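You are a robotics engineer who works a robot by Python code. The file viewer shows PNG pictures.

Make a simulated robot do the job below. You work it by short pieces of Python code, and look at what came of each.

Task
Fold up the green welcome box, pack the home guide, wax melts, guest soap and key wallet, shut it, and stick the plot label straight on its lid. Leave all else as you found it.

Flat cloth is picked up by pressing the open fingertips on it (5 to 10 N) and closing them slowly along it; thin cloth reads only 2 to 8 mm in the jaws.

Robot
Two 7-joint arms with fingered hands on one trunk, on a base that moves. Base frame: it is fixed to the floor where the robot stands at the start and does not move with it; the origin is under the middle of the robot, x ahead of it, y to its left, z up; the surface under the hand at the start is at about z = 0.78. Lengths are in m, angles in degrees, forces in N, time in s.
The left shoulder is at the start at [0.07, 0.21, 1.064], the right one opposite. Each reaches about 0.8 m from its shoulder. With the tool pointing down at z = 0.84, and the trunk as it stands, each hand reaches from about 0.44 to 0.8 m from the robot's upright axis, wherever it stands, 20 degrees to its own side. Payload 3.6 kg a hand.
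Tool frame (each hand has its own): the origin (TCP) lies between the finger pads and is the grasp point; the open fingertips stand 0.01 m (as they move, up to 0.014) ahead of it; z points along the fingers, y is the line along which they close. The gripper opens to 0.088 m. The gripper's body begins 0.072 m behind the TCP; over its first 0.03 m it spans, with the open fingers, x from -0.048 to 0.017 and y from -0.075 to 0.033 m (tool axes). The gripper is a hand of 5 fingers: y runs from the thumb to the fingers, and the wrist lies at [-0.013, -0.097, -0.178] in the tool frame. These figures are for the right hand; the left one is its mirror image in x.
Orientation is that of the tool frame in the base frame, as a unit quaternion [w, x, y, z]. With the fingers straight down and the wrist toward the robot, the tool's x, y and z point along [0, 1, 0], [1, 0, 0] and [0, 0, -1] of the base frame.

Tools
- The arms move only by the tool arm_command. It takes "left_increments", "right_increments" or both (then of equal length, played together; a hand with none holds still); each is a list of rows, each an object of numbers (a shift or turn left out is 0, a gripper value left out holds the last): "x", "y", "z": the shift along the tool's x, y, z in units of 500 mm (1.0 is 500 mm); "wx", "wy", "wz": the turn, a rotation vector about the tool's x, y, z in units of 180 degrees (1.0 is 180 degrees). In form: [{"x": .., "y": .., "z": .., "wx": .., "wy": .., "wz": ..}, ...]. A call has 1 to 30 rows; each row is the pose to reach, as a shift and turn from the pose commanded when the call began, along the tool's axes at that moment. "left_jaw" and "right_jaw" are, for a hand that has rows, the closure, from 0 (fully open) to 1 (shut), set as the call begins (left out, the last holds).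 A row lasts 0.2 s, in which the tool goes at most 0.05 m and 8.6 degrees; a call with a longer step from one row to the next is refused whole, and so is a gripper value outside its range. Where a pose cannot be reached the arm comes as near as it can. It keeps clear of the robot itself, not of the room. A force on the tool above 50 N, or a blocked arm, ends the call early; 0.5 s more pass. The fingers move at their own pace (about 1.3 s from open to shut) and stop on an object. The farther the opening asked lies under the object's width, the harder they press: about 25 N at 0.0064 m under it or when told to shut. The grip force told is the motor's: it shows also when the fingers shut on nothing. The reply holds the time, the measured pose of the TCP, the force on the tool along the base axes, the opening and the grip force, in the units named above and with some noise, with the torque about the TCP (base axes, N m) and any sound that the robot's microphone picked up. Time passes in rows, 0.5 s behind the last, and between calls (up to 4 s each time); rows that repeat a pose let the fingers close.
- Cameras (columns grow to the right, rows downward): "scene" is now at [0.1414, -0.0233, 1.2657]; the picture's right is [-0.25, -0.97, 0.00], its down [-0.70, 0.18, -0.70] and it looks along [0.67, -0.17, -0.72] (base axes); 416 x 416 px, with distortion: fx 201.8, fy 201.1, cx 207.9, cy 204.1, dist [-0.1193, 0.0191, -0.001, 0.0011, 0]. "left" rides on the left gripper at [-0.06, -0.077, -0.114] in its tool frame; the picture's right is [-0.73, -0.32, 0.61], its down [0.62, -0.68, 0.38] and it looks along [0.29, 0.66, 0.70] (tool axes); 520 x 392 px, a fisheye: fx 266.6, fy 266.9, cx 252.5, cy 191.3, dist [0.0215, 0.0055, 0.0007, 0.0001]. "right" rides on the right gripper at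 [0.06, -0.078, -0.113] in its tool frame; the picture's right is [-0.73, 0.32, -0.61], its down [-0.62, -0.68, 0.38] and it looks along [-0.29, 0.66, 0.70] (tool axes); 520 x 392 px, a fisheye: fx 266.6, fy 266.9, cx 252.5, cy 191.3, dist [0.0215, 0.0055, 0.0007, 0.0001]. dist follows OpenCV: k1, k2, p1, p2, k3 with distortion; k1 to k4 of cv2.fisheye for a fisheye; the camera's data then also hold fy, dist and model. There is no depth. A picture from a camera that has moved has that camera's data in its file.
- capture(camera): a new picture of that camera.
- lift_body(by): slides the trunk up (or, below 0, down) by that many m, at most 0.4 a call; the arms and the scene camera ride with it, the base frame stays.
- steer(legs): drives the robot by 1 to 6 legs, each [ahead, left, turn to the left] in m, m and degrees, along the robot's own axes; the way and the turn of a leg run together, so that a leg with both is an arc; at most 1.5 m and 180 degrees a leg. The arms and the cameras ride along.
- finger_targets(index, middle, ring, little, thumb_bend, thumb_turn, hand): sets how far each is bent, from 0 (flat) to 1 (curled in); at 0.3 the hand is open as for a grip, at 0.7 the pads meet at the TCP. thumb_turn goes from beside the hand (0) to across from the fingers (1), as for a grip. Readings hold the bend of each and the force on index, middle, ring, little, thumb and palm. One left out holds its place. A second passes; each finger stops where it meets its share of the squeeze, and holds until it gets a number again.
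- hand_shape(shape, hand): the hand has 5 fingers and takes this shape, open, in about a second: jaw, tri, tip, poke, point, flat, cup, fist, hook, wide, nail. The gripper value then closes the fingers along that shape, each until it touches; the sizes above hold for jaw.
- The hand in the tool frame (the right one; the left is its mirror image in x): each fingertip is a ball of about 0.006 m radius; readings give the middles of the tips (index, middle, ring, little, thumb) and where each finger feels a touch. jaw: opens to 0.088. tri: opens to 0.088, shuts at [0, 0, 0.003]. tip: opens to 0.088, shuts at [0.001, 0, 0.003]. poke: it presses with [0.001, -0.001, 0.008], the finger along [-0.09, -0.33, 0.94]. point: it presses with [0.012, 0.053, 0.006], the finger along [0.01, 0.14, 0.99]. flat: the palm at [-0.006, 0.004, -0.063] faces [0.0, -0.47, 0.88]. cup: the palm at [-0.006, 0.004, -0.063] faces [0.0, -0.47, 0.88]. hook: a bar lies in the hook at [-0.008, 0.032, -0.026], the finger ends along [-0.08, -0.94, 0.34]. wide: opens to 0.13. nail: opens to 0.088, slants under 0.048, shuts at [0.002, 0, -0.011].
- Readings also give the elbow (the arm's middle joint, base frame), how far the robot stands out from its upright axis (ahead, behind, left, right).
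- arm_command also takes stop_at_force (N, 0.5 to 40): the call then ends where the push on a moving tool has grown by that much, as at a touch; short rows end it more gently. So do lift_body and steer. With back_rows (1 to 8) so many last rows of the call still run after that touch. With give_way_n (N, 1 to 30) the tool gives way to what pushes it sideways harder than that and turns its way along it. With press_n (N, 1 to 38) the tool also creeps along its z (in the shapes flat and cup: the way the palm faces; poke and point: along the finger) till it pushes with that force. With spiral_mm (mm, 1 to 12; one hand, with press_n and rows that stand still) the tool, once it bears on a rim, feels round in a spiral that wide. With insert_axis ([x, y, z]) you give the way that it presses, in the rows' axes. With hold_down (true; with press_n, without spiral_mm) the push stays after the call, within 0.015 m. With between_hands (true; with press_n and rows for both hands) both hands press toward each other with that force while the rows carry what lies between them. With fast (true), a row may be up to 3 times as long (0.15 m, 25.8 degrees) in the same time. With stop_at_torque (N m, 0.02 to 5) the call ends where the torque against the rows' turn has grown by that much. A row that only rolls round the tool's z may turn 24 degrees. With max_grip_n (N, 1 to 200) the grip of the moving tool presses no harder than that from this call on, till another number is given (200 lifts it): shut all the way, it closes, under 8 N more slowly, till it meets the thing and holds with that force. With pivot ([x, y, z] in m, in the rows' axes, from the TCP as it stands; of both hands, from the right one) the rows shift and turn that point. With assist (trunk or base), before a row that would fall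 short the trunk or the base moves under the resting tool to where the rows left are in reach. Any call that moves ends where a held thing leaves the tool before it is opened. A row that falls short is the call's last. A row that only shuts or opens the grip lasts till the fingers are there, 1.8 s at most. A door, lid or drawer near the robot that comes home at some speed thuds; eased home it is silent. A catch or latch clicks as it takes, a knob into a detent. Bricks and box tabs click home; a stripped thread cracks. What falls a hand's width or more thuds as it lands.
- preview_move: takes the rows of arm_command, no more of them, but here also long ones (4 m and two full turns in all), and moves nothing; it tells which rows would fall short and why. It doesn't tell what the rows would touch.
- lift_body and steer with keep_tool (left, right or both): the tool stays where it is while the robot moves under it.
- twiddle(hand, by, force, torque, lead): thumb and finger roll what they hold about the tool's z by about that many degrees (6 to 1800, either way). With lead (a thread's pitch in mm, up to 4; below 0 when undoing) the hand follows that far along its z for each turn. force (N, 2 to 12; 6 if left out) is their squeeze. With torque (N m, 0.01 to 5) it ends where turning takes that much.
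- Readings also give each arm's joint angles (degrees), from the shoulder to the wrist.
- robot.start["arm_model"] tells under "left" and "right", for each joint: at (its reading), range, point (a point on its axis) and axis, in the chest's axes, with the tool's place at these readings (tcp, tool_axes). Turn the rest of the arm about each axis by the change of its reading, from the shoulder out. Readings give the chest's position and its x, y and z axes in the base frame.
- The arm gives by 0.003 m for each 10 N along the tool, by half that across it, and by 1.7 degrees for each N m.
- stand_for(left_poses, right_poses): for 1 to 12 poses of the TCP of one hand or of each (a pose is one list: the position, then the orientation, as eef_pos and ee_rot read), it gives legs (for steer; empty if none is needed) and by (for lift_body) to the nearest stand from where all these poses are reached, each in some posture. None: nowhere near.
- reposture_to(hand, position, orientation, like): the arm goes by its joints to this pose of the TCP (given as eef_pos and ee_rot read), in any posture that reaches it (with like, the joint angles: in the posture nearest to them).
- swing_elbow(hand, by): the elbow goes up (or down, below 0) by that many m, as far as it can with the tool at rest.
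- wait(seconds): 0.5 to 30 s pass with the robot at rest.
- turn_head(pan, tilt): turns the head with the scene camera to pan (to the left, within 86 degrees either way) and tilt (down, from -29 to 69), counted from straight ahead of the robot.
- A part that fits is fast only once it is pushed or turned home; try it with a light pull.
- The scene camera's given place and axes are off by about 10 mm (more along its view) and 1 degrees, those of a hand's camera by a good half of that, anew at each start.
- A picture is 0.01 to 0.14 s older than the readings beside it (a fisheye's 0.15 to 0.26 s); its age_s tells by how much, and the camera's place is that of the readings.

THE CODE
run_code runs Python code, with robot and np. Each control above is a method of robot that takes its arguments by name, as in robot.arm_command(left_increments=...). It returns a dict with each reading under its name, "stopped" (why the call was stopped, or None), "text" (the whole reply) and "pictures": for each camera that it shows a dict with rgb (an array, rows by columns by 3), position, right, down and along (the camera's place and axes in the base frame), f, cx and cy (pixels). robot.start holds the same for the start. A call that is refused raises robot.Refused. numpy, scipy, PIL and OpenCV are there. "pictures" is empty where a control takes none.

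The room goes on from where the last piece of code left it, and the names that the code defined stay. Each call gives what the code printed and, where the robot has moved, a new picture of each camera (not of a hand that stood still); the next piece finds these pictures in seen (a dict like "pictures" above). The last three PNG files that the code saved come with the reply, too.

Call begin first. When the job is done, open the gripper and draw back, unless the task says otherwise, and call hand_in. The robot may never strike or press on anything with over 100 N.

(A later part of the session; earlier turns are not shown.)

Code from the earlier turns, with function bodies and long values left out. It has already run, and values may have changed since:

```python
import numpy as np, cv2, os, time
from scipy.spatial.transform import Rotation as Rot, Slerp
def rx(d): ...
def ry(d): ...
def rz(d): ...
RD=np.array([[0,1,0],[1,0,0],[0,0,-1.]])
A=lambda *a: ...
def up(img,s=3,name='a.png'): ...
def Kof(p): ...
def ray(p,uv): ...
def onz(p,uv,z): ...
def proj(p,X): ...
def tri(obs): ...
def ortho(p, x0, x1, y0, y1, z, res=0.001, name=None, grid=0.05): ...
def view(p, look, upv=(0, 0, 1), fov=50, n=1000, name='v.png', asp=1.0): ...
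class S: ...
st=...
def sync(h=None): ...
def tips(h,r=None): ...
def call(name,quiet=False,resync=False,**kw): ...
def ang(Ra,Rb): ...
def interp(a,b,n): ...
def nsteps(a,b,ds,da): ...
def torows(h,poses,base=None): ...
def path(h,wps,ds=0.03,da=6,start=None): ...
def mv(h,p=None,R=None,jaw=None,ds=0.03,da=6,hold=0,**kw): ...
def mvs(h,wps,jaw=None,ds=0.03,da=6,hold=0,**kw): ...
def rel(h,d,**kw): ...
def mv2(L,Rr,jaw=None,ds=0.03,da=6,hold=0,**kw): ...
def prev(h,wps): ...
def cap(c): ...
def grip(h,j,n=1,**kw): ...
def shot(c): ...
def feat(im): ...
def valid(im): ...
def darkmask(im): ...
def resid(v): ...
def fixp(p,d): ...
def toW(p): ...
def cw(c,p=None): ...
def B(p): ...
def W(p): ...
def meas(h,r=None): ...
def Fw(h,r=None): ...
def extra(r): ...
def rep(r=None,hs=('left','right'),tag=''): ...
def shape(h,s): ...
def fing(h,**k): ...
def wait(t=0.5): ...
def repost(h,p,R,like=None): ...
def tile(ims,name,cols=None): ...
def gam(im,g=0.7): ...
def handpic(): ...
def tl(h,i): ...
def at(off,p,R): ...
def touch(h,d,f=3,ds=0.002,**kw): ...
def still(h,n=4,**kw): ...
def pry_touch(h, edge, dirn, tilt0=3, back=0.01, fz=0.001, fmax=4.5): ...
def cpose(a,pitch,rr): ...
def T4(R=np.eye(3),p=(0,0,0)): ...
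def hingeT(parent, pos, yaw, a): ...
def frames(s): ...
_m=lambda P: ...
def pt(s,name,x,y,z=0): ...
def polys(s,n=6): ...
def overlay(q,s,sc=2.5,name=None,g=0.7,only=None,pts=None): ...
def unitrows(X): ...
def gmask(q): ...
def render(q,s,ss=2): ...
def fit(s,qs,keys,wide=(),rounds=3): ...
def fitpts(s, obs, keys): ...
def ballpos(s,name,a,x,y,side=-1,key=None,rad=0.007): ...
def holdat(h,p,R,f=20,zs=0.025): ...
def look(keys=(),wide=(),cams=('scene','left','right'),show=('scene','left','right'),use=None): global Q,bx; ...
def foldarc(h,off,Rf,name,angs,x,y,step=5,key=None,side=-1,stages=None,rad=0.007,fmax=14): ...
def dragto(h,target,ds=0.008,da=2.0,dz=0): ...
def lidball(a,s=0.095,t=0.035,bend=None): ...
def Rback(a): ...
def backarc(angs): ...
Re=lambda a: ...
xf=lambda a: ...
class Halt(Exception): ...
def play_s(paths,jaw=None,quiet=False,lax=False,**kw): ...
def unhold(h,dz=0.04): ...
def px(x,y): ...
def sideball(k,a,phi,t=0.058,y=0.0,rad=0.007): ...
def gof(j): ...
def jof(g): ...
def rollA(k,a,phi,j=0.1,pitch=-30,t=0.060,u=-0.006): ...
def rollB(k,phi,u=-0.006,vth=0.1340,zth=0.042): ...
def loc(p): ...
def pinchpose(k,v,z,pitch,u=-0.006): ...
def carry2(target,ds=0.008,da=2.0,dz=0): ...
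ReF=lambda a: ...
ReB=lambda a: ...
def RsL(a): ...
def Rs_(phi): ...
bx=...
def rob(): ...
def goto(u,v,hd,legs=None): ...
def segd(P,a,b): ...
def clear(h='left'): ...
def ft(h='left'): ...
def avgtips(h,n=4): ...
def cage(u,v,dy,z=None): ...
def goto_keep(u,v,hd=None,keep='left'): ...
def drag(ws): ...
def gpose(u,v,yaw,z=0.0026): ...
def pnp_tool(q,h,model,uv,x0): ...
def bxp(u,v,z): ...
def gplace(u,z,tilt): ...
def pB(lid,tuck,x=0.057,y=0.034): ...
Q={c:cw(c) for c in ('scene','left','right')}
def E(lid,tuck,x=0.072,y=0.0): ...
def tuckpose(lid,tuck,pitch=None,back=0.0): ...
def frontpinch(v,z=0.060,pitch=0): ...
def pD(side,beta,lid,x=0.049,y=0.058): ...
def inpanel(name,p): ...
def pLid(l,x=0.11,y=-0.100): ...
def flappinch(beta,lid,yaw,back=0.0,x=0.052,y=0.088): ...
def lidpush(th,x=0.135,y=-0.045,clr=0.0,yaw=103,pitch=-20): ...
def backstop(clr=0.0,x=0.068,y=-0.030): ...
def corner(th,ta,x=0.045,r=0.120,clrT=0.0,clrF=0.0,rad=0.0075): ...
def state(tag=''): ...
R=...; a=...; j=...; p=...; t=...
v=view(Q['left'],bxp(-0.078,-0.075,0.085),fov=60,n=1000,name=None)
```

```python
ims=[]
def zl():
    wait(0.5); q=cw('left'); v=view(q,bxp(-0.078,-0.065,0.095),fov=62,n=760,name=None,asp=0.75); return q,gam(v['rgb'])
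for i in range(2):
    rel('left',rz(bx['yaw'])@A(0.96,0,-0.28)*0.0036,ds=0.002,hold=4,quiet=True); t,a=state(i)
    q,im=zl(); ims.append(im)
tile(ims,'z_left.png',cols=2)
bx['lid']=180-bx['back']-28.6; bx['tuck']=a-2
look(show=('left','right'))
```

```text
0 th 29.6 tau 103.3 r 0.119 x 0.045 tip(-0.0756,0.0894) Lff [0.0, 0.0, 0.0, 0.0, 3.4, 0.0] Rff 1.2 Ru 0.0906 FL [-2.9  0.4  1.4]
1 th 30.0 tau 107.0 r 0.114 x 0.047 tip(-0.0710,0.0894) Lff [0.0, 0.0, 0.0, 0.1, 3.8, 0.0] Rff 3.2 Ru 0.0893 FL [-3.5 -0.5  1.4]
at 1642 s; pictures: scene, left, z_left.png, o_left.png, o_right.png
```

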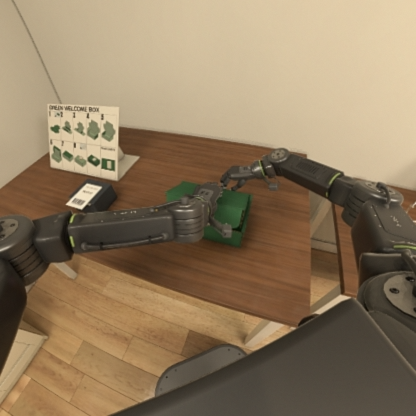

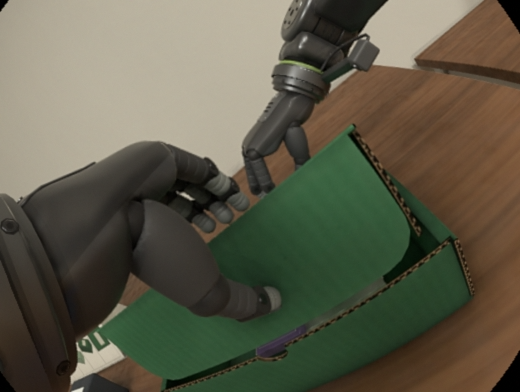

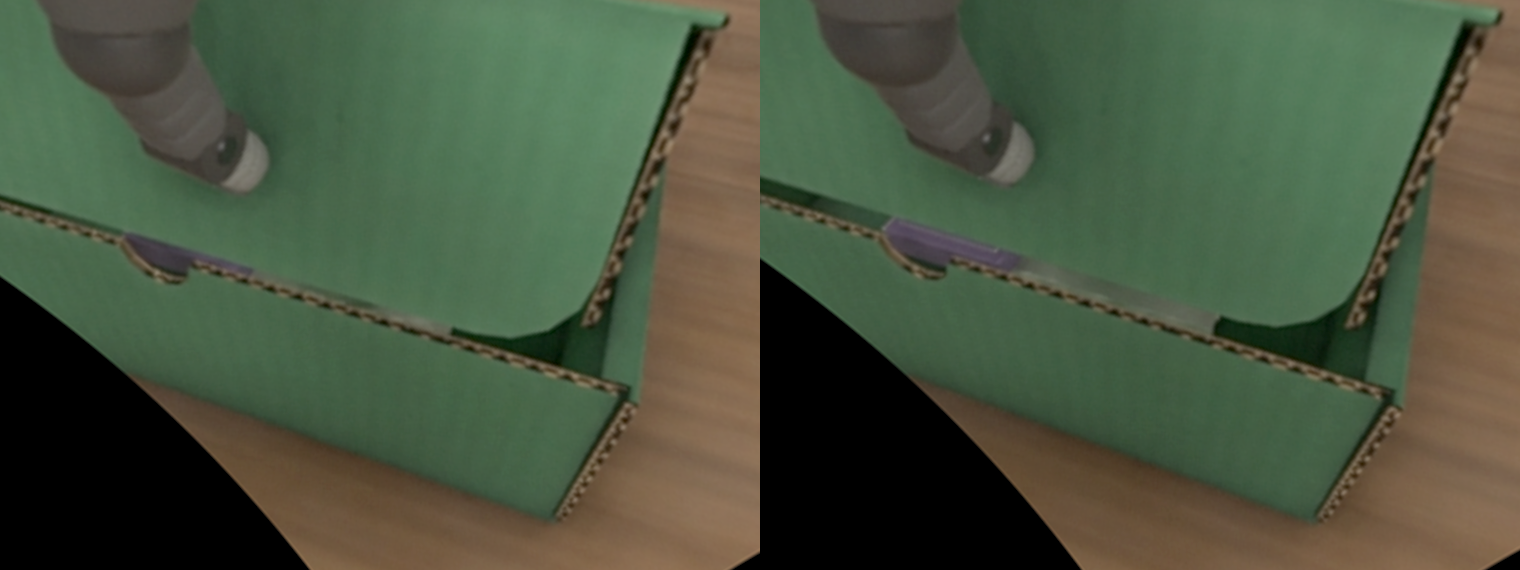

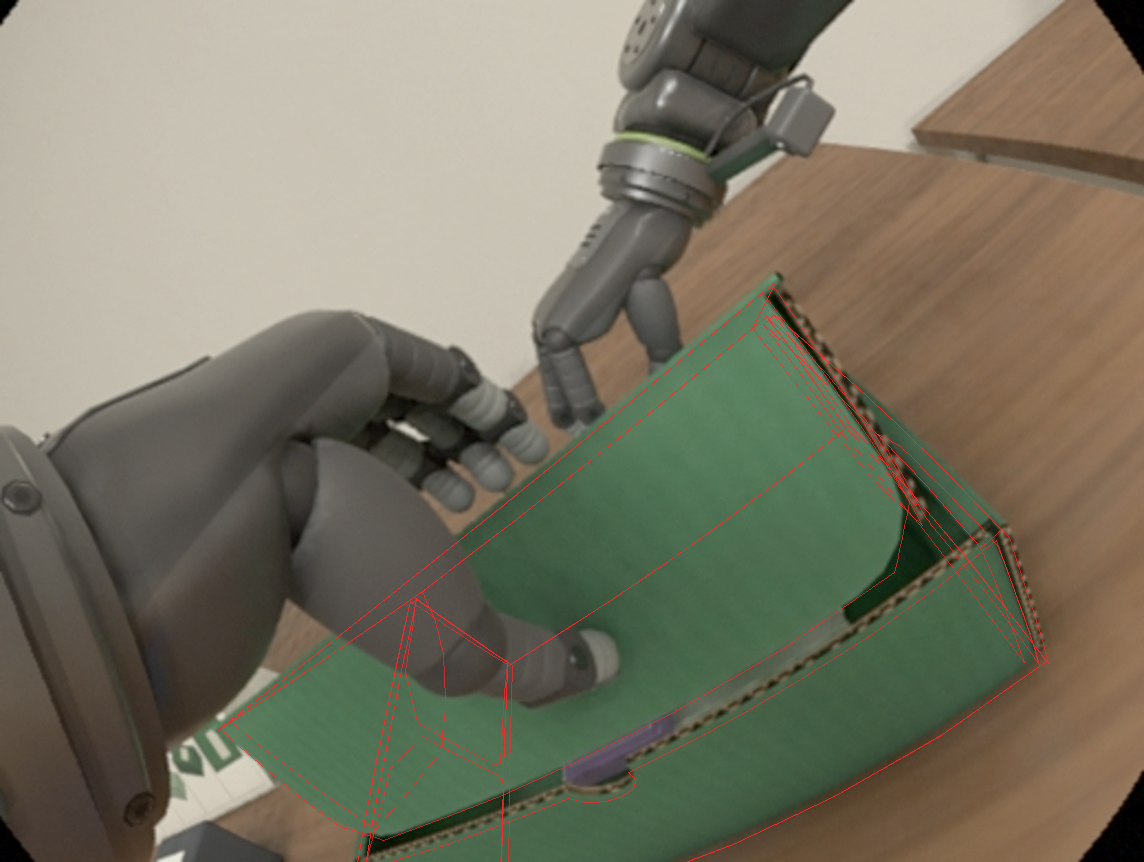

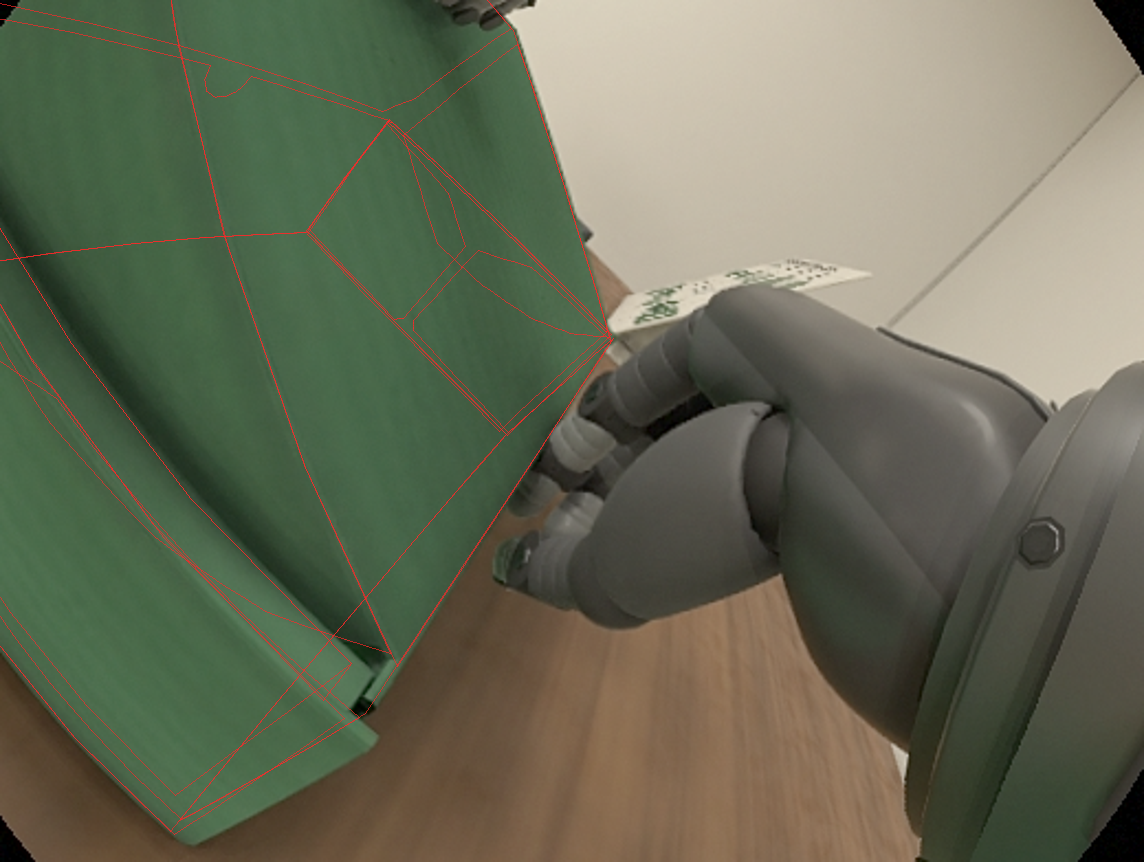

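```python
def abouthinge(d,h='left',start=None):
    p,R=start or st.cmd[h]; O=pt(bx,'lid',0,0); ax=rz(bx['yaw'])@A(0,1,0)
    Rr_=Rot.from_rotvec(-np.radians(d)*ax).as_matrix()
    return O+Rr_@(p-O),Rr_@R
print(loc(st.cmd['left'][0]),loc(abouthinge(3)[0]))
ims=[]
for d in (1.8,1.8):
    mv('left',*abouthinge(d),ds=0.002,hold=4,quiet=True); t,a=state(d)
    q,im=zl(); ims.append(im)
tile(ims,'z_left.png',cols=2)
```

```text
[-0.0418 -0.03    0.1311] [-0.0443 -0.03    0.1244]
1.8 th 28.1 tau 106.6 r 0.115 x 0.045 tip(-0.0718,0.0842) Lff [0.0, 0.0, 0.1, 0.1, 2.9, 0.0] Rff 3.6 Ru 0.0912 FL [-3.1 -0.   1.2]
1.8 th 26.3 tau 105.0 r 0.116 x 0.046 tip(-0.0738,0.0797) Lff [0.0, 0.0, 0.0, 0.0, 2.5, 0.1] Rff 1.5 Ru 0.0905 FL [-2.5 -1.1  0.9]
at 1647 s; pictures: scene, left, z_left.png
```

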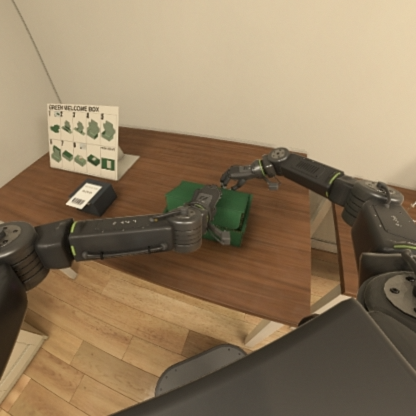

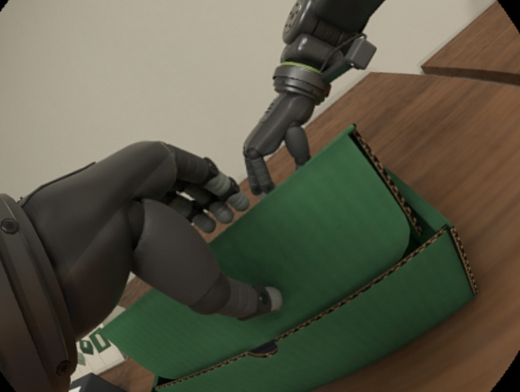

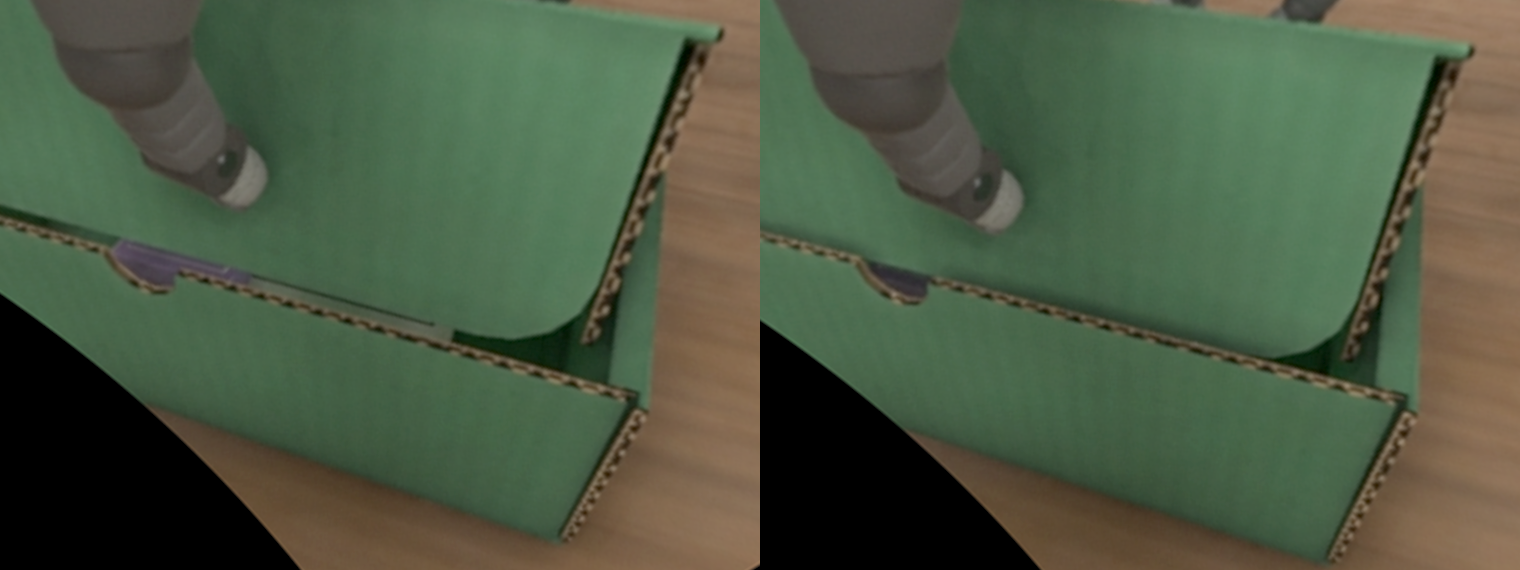

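```python
ims=[]
for d in (2.0,2.2):
    mv('left',*abouthinge(d),ds=0.002,hold=4,quiet=True); t,a=state(d)
    q,im=zl(); ims.append(im)
tile(ims,'z_left.png',cols=2); print(loc(tips('left')))
```

```text
2.0 th 24.1 tau 106.1 r 0.115 x 0.046 tip(-0.0723,0.0734) Lff [0.0, 0.0, 0.1, 0.1, 2.9, 0.0] Rff 1.8 Ru 0.0907 FL [-3.1 -0.6  1.2]
2.2 th 21.3 tau 108.0 r 0.114 x 0.046 tip(-0.0695,0.0658) Lff [0.0, 0.1, 0.0, 0.0, 3.0, 0.1] Rff 2.7 Ru 0.0906 FL [-3.4  0.   1.1]
[[-0.0197 -0.0365  0.1271]
 [-0.0195 -0.0224  0.1285]
 [-0.0206 -0.0076  0.1313]
 [-0.0247  0.0055  0.1414]
 [-0.0749 -0.0306  0.0947]]
at 1651 s; pictures: scene, left, z_left.png
```

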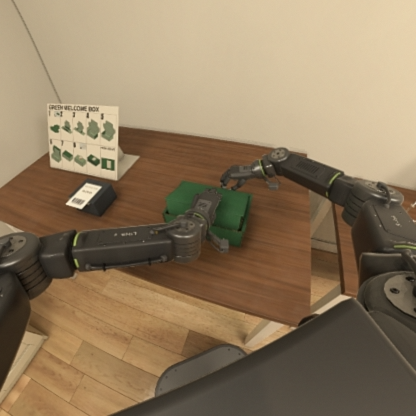

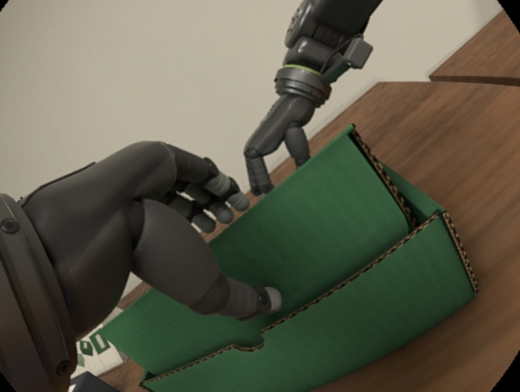

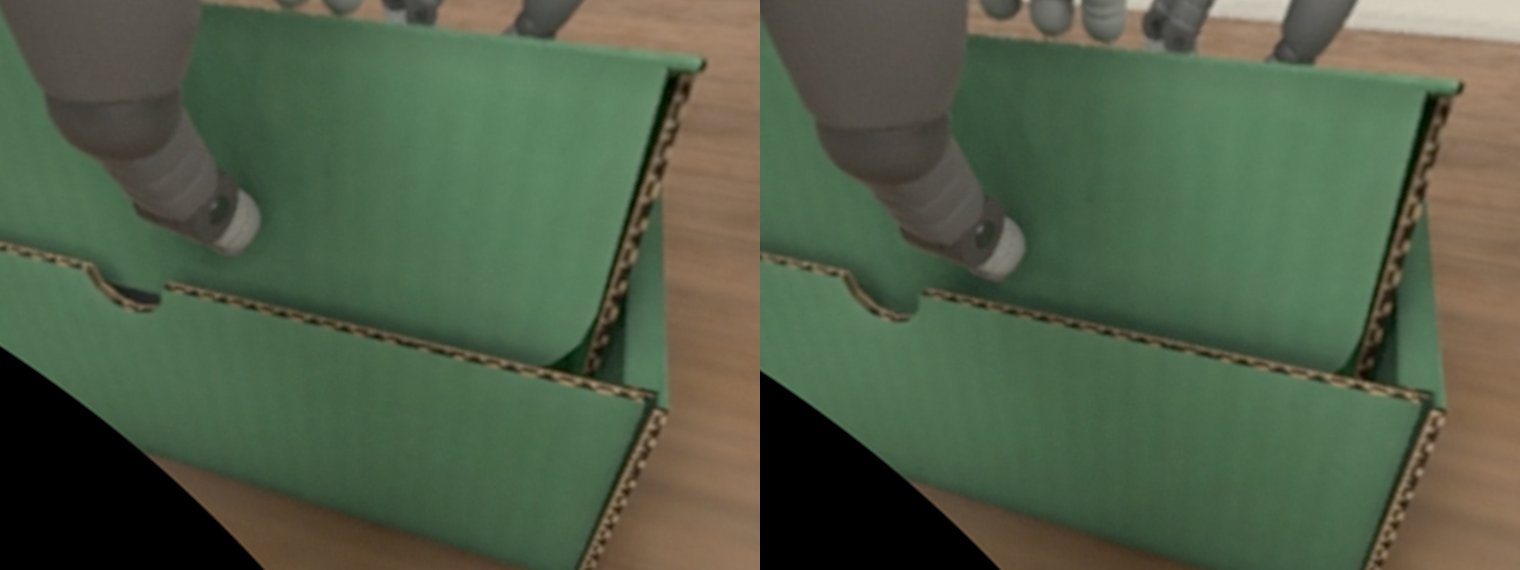

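```python
cfg=A(-0.0047,0.033,0.0035)
print(ft('left'))
cfg=ft('left')[0]
def lidfing(th,r,pitch,clr=0.0,y=-0.036):
    s={**bx,'lid':180-bx['back']-th}
    return at(cfg,pt(s,'lid',r,y,-(0.0075+clr)),rz(bx['yaw'])@ry(pitch)@RD)
def lstate(tag=''):
    f=loc(tips('left'))[0]; d=f-loc(pt(bx,'lid',0,0)); rr=np.hypot(d[0],d[2]); th=np.degrees(np.arctan2(d[2],-d[0])-np.arcsin(0.0075/rr))
    print(tag,'th %.1f r %.3f'%(th,rr),'Lff',st.r['left_finger forces'],'Rff',st.r['right_finger forces'][0],'FL',Fw('left').round(1),extra(st.r)[:150]); return th
for th,r_,pi_ in [(20,0.120,-33),(19,0.128,-30),(17,0.135,-22),(14,0.137,-15),(10,0.138,-10)]:
    mv('left',*lidfing(th,r_,pi_),ds=0.003,da=2,hold=3,quiet=True); t=lstate(th)
bx['lid']=180-bx['back']-t; bx['tuck']=96
wait(0.5); look(show=('left','right'))
```

```text
[[-0.0056  0.0317  0.0042]
 [ 0.0085  0.0326  0.0031]
 [ 0.0233  0.0331  0.0002]
 [ 0.0364  0.0349 -0.0105]
 [ 0.     -0.0323  0.0021]]
20 th 21.0 r 0.120 Lff [0.0, 0.0, 0.1, 0.0, 0.1, 0.0] Rff 1.3 FL [-0.9 -0.6  0. ] 
19 th 20.4 r 0.129 Lff [0.9, 1.0, 0.1, 0.0, 0.0, 0.0] Rff 0.0 FL [2.3 0.8 1.9] 
17 th 18.0 r 0.137 Lff [0.6, 0.4, 0.1, 0.1, 0.0, 0.0] Rff 0.0 FL [ 1.4 -0.7  1. ] 
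14 th 15.4 r 0.138 Lff [0.2, 1.4, 0.0, 0.0, 0.0, 0.0] Rff 0.0 FL [ 0.6 -0.3  0.5] 
10 th 11.5 r 0.139 Lff [0.1, 1.4, 0.0, 0.0, 0.0, 0.1] Rff 0.0 FL [1.  0.2 1.3]
at 1659 s; pictures: scene, left, o_left.png, o_right.png
```

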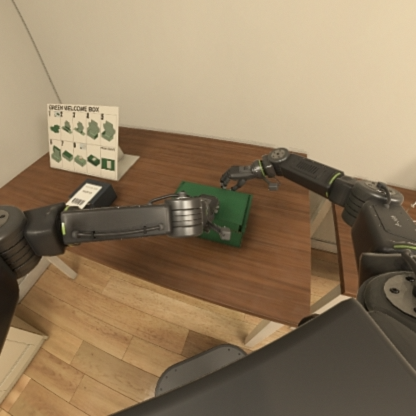

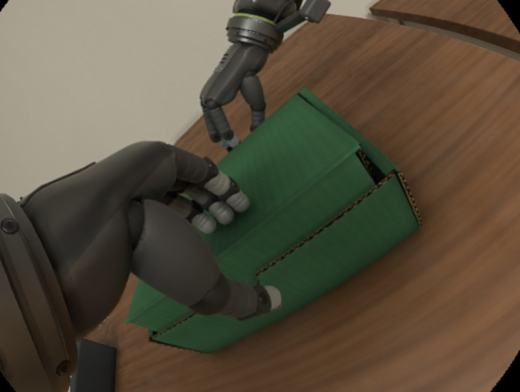

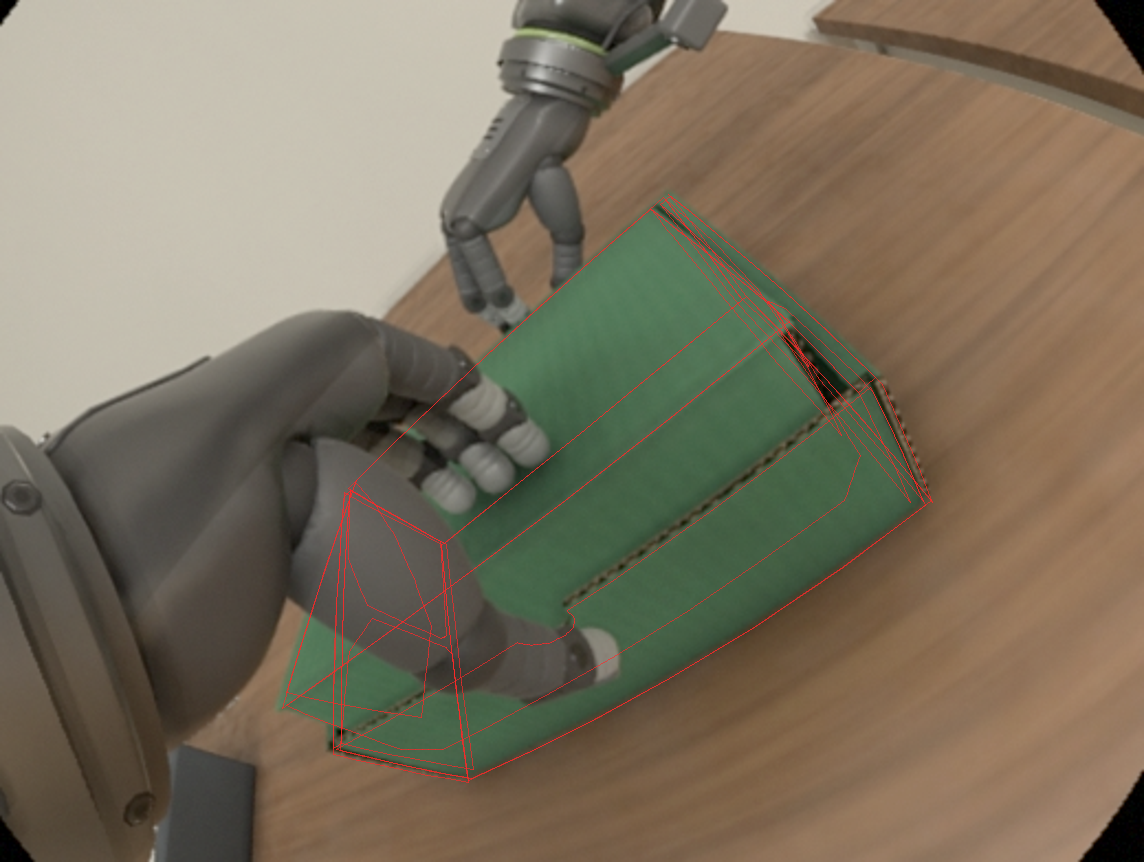

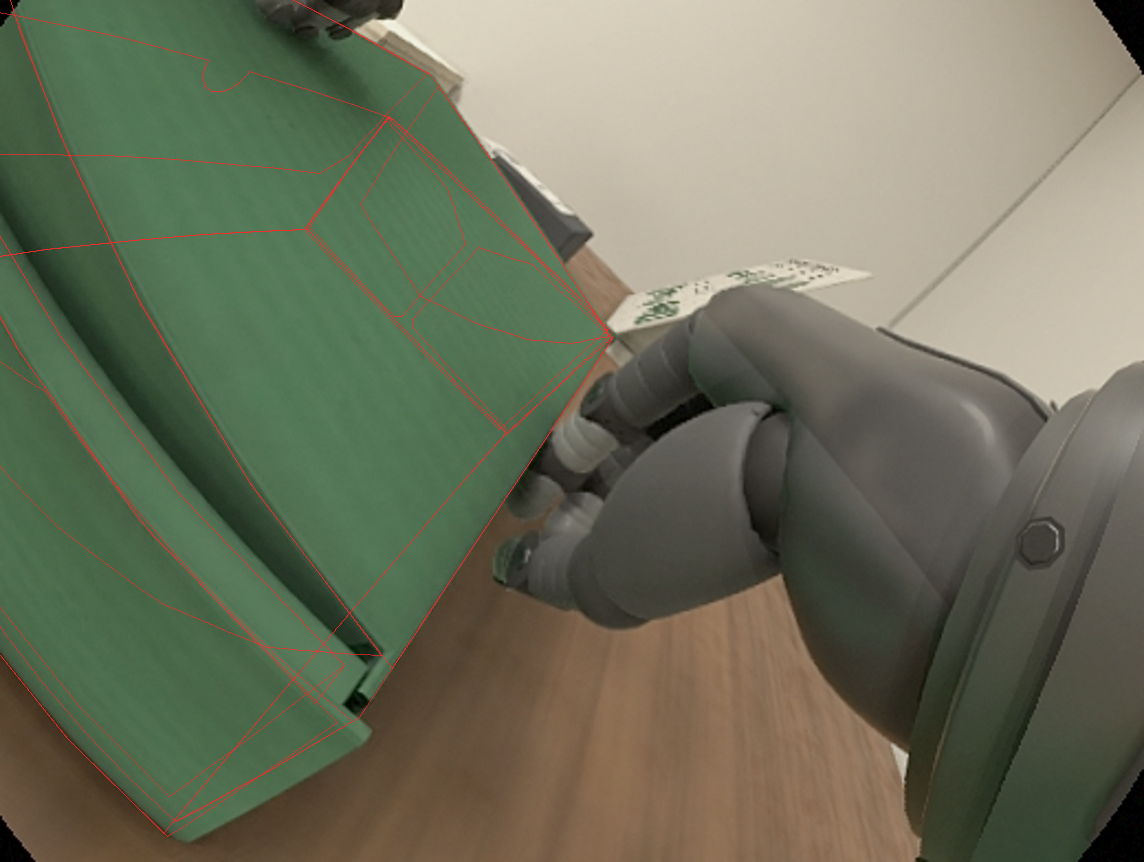

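```python
rel('right',rz(bx['yaw'])@A(0.02,0,0),ds=0.01,quiet=True)
for th in [7,4,2,0.5,-1,-2,-3]:
    mv('left',*lidfing(th,0.140,-6),ds=0.003,da=2,hold=3,quiet=True); t=lstate(th)
    if Fw('left')[2]>6: break
bx['lid']=180-bx['back']-t; bx['tuck']=90
wait(0.5); look(show=('left','right'))
```

```text
7 th 8.5 r 0.142 Lff [0.0, 1.7, 0.0, 0.1, 0.0, 0.0] Rff 0.0 FL [ 0.1 -0.4  1. ] 
4 th 5.6 r 0.140 Lff [0.0, 1.7, 0.0, 0.1, 0.0, 0.1] Rff 0.0 FL [-0.6  0.7  2.1] 
2 th 3.5 r 0.141 Lff [0.0, 2.1, 0.0, 0.0, 0.0, 0.0] Rff 0.1 FL [1.1 0.8 2.6] 
0.5 th 2.6 r 0.140 Lff [0.1, 1.0, 0.1, 0.0, 0.0, 0.0] Rff 0.0 FL [-0.3 -0.3  1.8] 
-1 th 0.6 r 0.141 Lff [0.0, 0.6, 0.0, 0.0, 0.0, 0.1] Rff 0.0 FL [ 0.2 -0.5  1. ] 
-2 th -0.3 r 0.141 Lff [0.0, 1.1, 0.0, 0.0, 0.1, 0.0] Rff 0.0 FL [-0.2  1.   0.7] 
-3 th -1.3 r 0.141 Lff [0.0, 2.5, 0.1, 0.0, 0.1, 0.1] Rff 0.0 FL [-0.2 -1.2  2. ]
at 1669 s; pictures: scene, right, left, o_left.png, o_right.png
```

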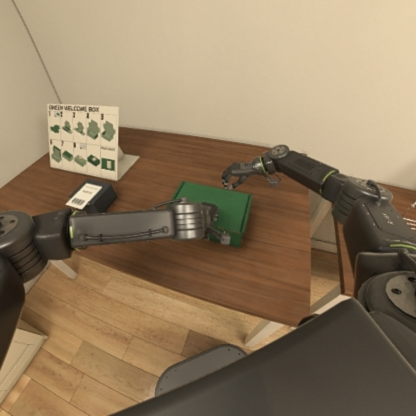

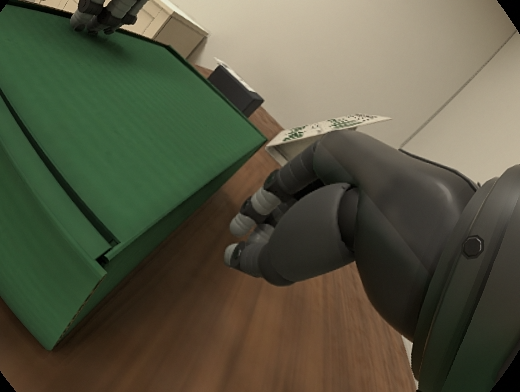

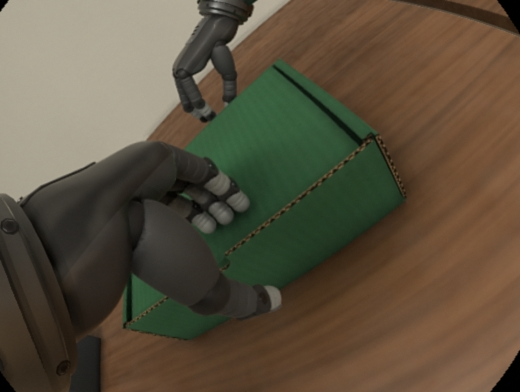

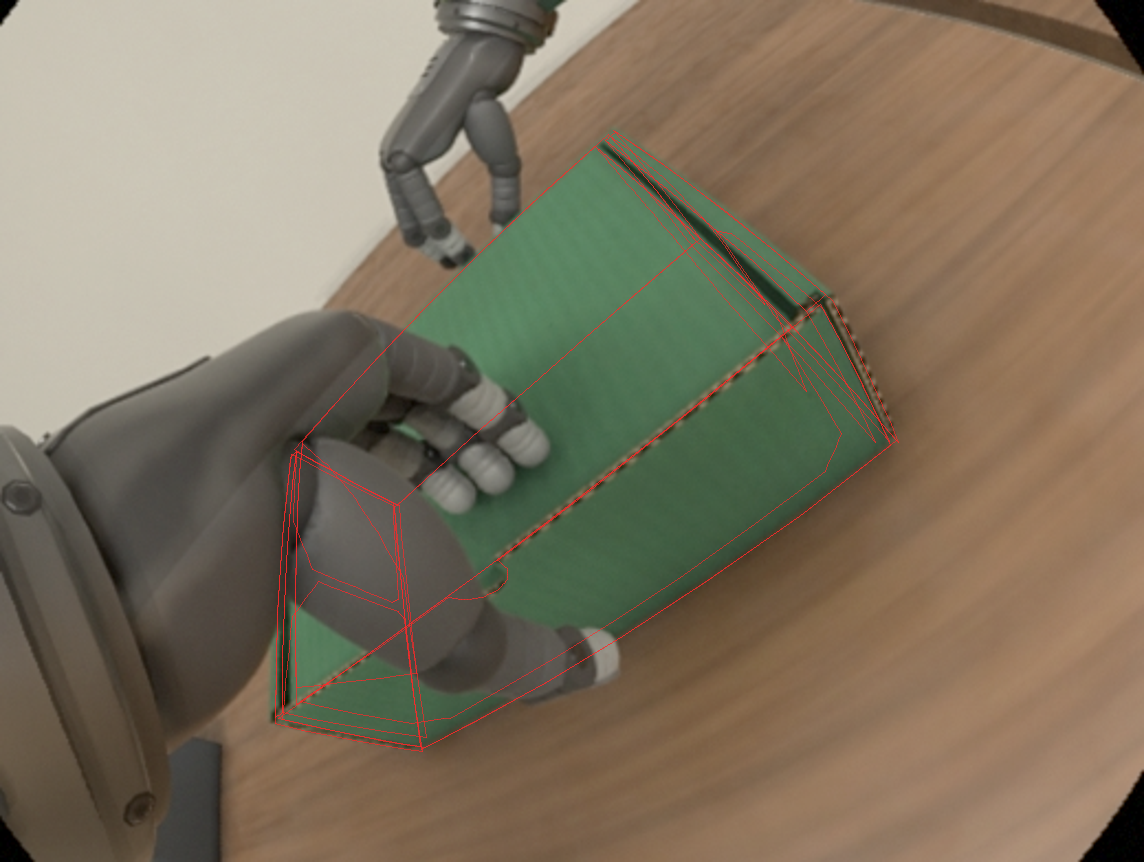

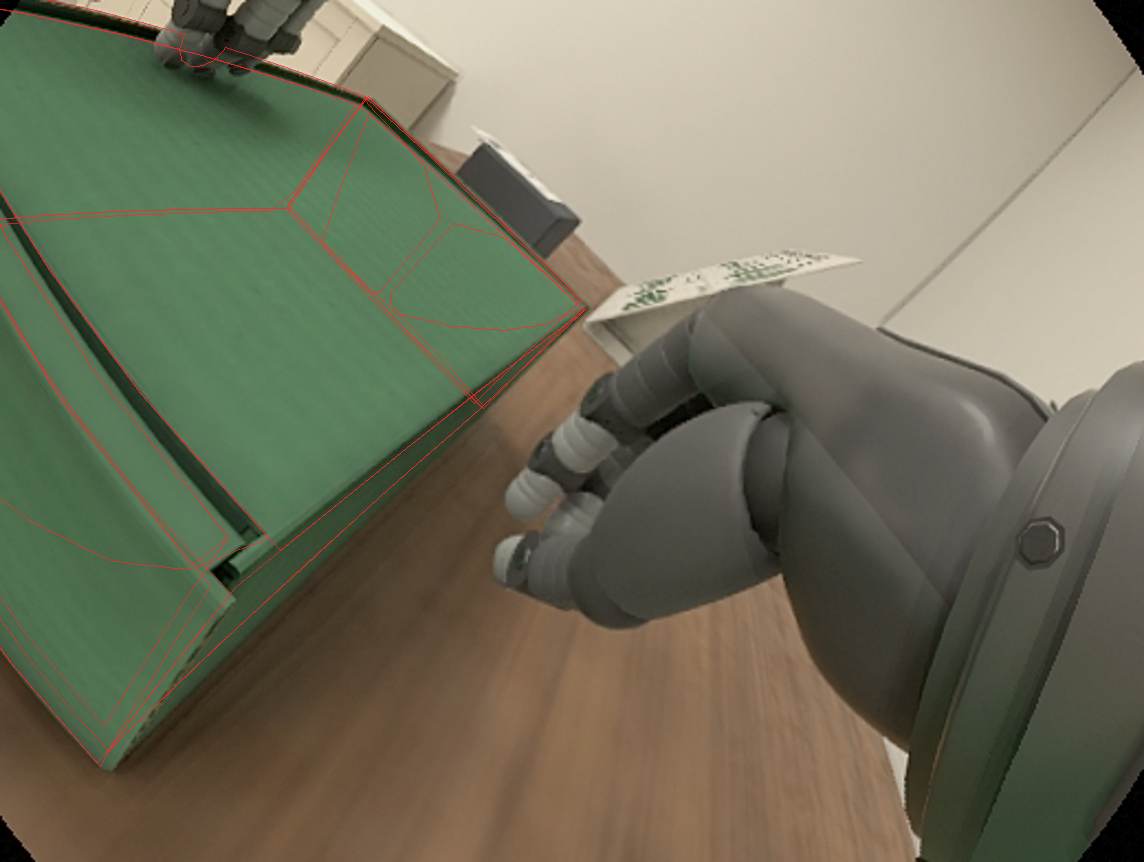

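```python
wait(6); lstate('held')
for th in [-1,1,3,6]:
    mv('left',*lidfing(th,0.140,-6),ds=0.003,da=2,hold=3,quiet=True); t=lstate(th)
mv('left',bxp(-0.13,0.03,0.15),rz(bx['yaw'])@ry(-10)@RD)
wait(3); bx['lid']=180-bx['back']
look(show=('left','right'))
v=view(Q['right'],bxp(-0.02,-0.02,0.08),fov=75,n=1100,name=None,asp=0.6); up(gam(v['rgb']),1,'z_right.png')
```

```text
held th -1.0 r 0.141 Lff [0.0, 3.1, 0.1, 0.0, 0.0, 0.0] Rff 0.0 FL [-0.3 -0.3  3.1] 
-1 th 0.5 r 0.139 Lff [0.1, 0.0, 0.0, 0.1, 0.0, 0.0] Rff 0.0 FL [ 0.4 -0.2  0.2] 
1 th 2.1 r 0.140 Lff [0.1, 0.0, 0.1, 0.0, 0.0, 0.0] Rff 0.1 FL [-0.3  0.5 -0.5] 
3 th 4.2 r 0.141 Lff [0.0, 0.0, 0.0, 0.1, 0.0, 0.0] Rff 0.0 FL [-0.2 -0.3 -0.1] 
6 th 7.4 r 0.141 Lff [0.0, 0.1, 0.0, 0.0, 0.1, 0.1] Rff 0.1 FL [ 0.7 -0.4  0.1] 
 L [-0.2103  0.134   0.1514] F [-0.5  0.1  0. ] gap 0.0535 ff [0.0, 0.0, 0.0, 0.0, 0.0, 0.1]
at 1683 s; pictures: scene, left, o_left.png, o_right.png, z_right.png
```

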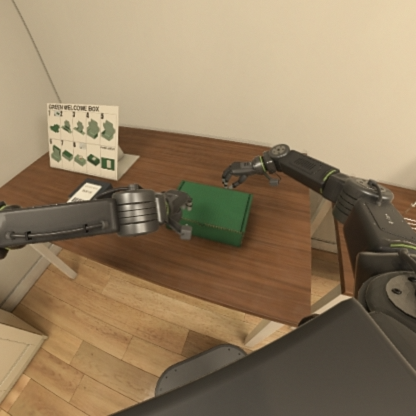

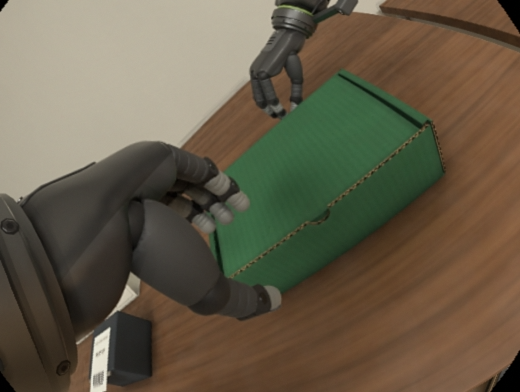

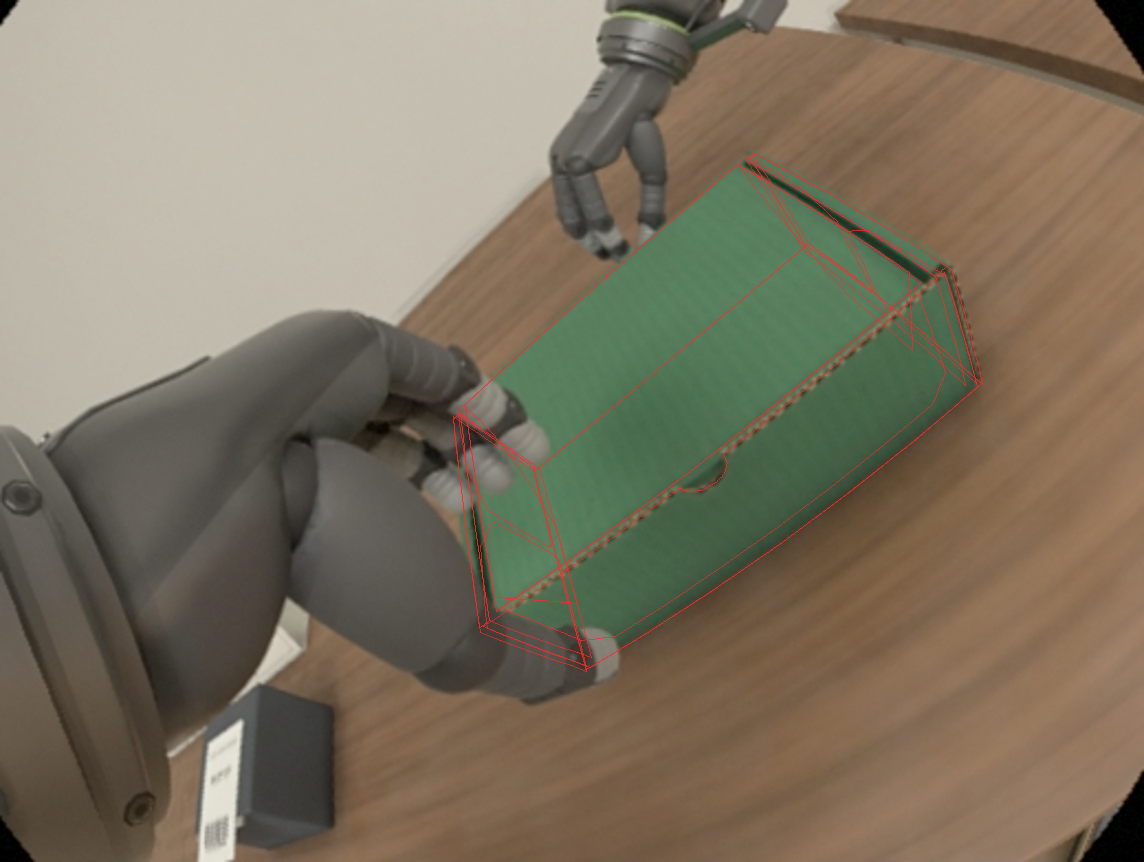

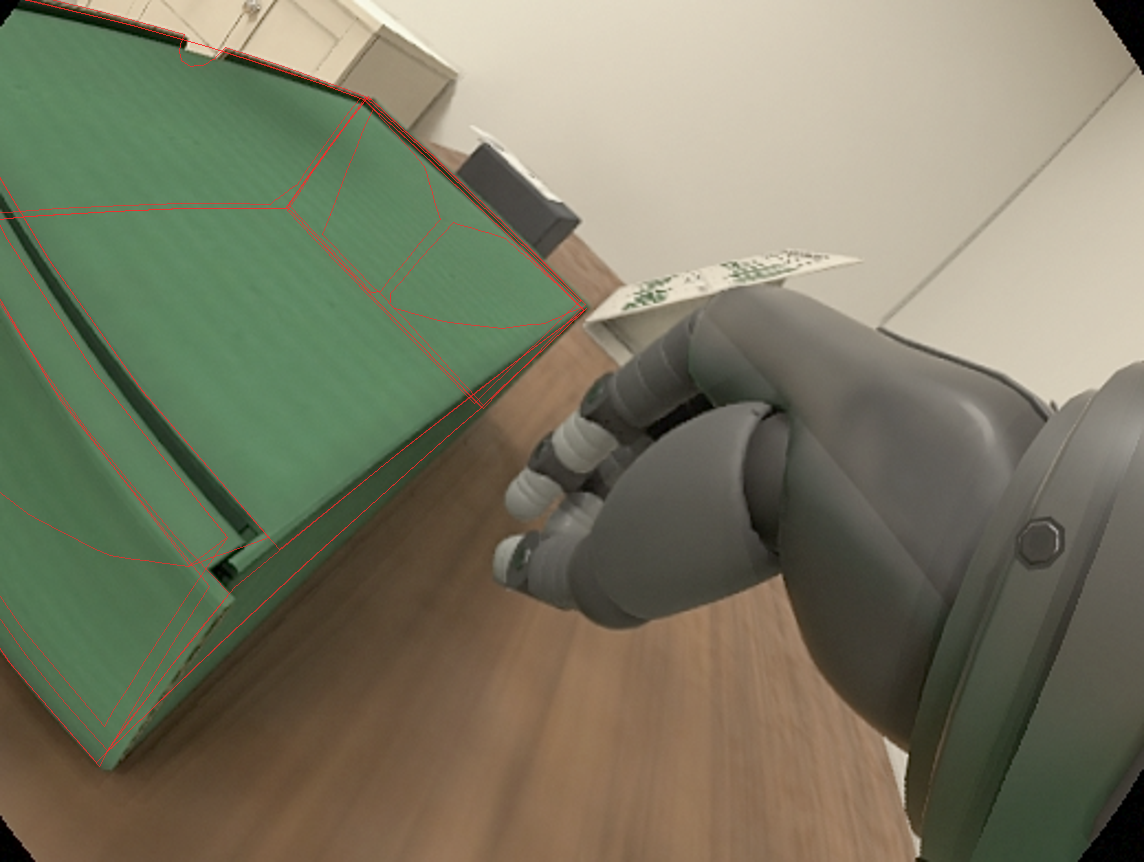

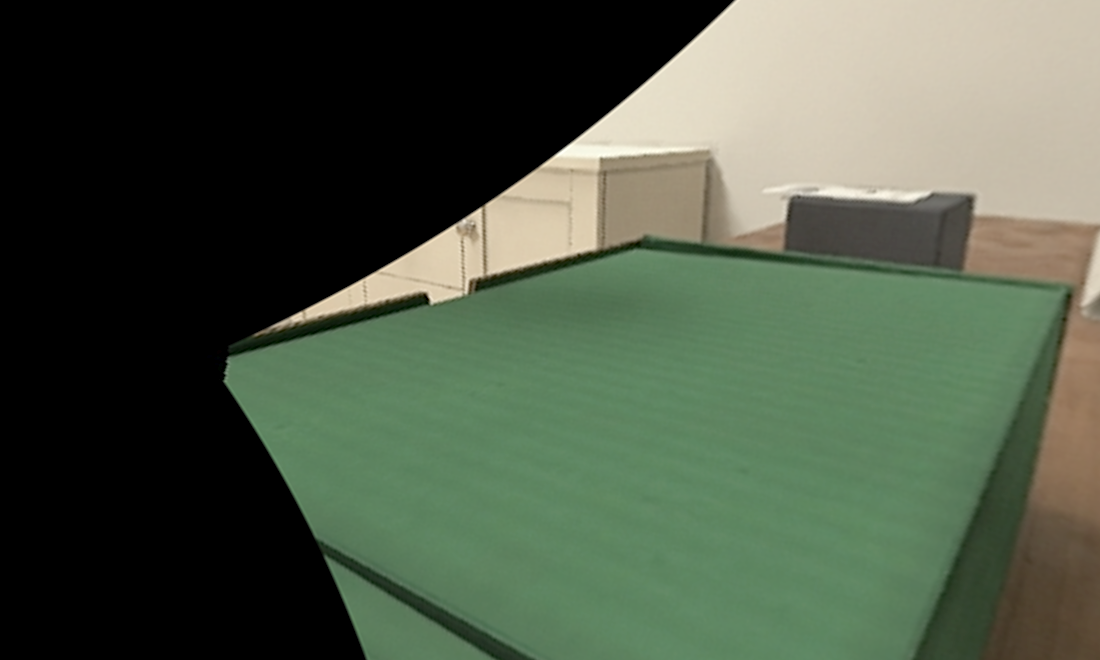

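```python
bx['lid']=180-bx['back']+1.3
rel('right',[0.0,-0.03,0.12]); mv('right',A(-0.10,-0.22,0.24),rz(60)@ry(-25)@RD)
mv('left',A(-0.26,0.13,0.22),rz(10)@ry(-25)@RD)
goto(-0.85,0.0,rob()[1]); goto(*rob()[0],0)
rep(); print(st.r['right_joint angles'],st.r['left_joint angles'])
c=rob()[0]
mv('right',A(c[0]+0.42,c[1]-0.22,0.22),rz(25)@ry(-25)@RD); mv('left',A(c[0]+0.45,c[1]+0.16,0.20),rz(0)@ry(-25)@RD)
call('turn_head',pan=10,tilt=40)
print(st.r['right_joint angles'],st.r['left_joint angles']); clear('left'); clear('right')
```

```text
R [0.0386 0.0405 0.1801] F [ 0.5 -0.3 -0.2] gap 0.0031 ff [0.0, 0.0, 0.1, 0.1, 0.0, 0.0]
 R [-0.1    -0.2201  0.2411] F [ 0.   0.5 -0.7] gap 0.0031 ff [0.0, 0.1, 0.0, 0.0, 0.1, 0.1]
 L [-0.2606  0.1315  0.2213] F [ 0.3  0.5 -0.4] gap 0.0535 ff [0.0, 0.0, 0.1, 0.0, 0.1, 0.0]
robot (array([-0.8504,  0.0049]), 39.9)
robot (array([-0.8532,  0.0038]), -0.6000000000000005)
 L [-0.4391 -0.0671  0.2225] F [0.5 0.7 0.3] gap 0.0535 ff [0.1, 0.0, 0.1, 0.0, 0.0, 0.1]
 R [-0.5455 -0.4388  0.2409] F [ 0.6 -0.4  0. ] gap 0.0031 ff [0.0, 0.0, 0.0, 0.0, 0.0, 0.0]
[79.6, 135.3, -86.5, 129.3, 140.8, -31.9, -55.7] [96.5, 22.6, -99.6, 136.1, 26.3, -79.8, 95.0]
   !! off right [-0.0488 -0.1026  0.0097] 2.3
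 R [-0.482  -0.3187  0.2297] F [-0.3 -0.1 -1.1] gap 0.0031 ff [0.1, 0.0, 0.0, 0.1, 0.0, 0.1]
   >> right hand out of reach, approached as far as the arm can: row 5 (row 5: joint 4 at its end (1 is at the shoulder); short by 0.005 m and 0.0 degrees)
Traceback (most recent call last):
  File "code213", line 7, in <module>
    mv('right',A(c[0]+0.42,c[1]-0.22,0.22),rz(25)@ry(-25)@RD); mv('left',A(c[0]+0.45,c[1]+0.16,0.20),rz(0)@ry(-25)@RD)
    ~~^^^^^^^^^^^^^^^^^^^^^^^^^^^^^^^^^^^^^^^^^^^^^^^^^^^^^^^
Halt: move did not go as planned
at 1695 s; pictures: scene, right, left
```

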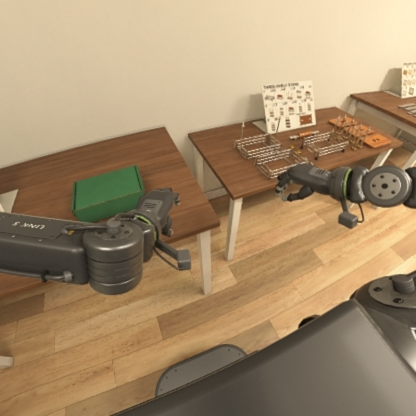

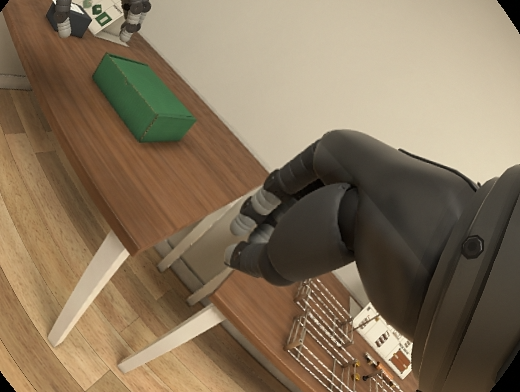

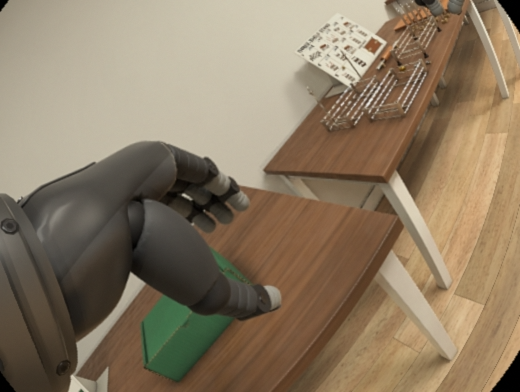

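```python
c=rob()[0]; sync()
mv('right',A(c[0]+0.52,c[1]-0.24,0.22),rz(25)@ry(-25)@RD); mv('left',A(c[0]+0.52,c[1]+0.16,0.20),rz(0)@ry(-25)@RD,jaw=0.95)
goto(-0.85,0.40,rob()[1])
call('turn_head',pan=5,tilt=36); wait(0.5)
print(st.r['right_joint angles'],st.r['left_joint angles']); clear('left'); clear('right')
LQ=[cw('left'),cw('scene'),cw('right')]
v=view(LQ[1],[-0.05,0.6,0.1],fov=45,n=1000,name=None); up(gam(v['rgb'],0.9),1,'z_scene.png')
```

```text
R [-0.3344 -0.2369  0.2211] F [-0.5 -0.7 -0.3] gap 0.0031 ff [0.1, 0.0, 0.0, 0.0, 0.1, 0.1]
 L [-0.3329  0.1651  0.1996] F [-0.4  0.4  0.7] gap 0.0031 ff [0.0, 0.1, 0.0, 0.0, 0.1, 0.0]
robot (array([-0.854 ,  0.4022]), -0.40000000000000036)
[-26.1, 133.4, 2.4, 126.4, 150.2, 20.1, -31.3] [110.8, 52.6, -122.2, 134.4, 22.2, -71.7, 103.0]
elbow [-0.5743  0.8366  0.4203] wrist [-0.4935  0.5741  0.3188] fore-sheet 0.588 fore-box 0.534 cam-box 0.438
elbow [-0.664  -0.0338  0.5371] wrist [-0.4757  0.0799  0.34  ] fore-sheet 0.745 fore-box 0.409 cam-box 0.370
at 1704 s; pictures: scene, right, left, z_scene.png
```

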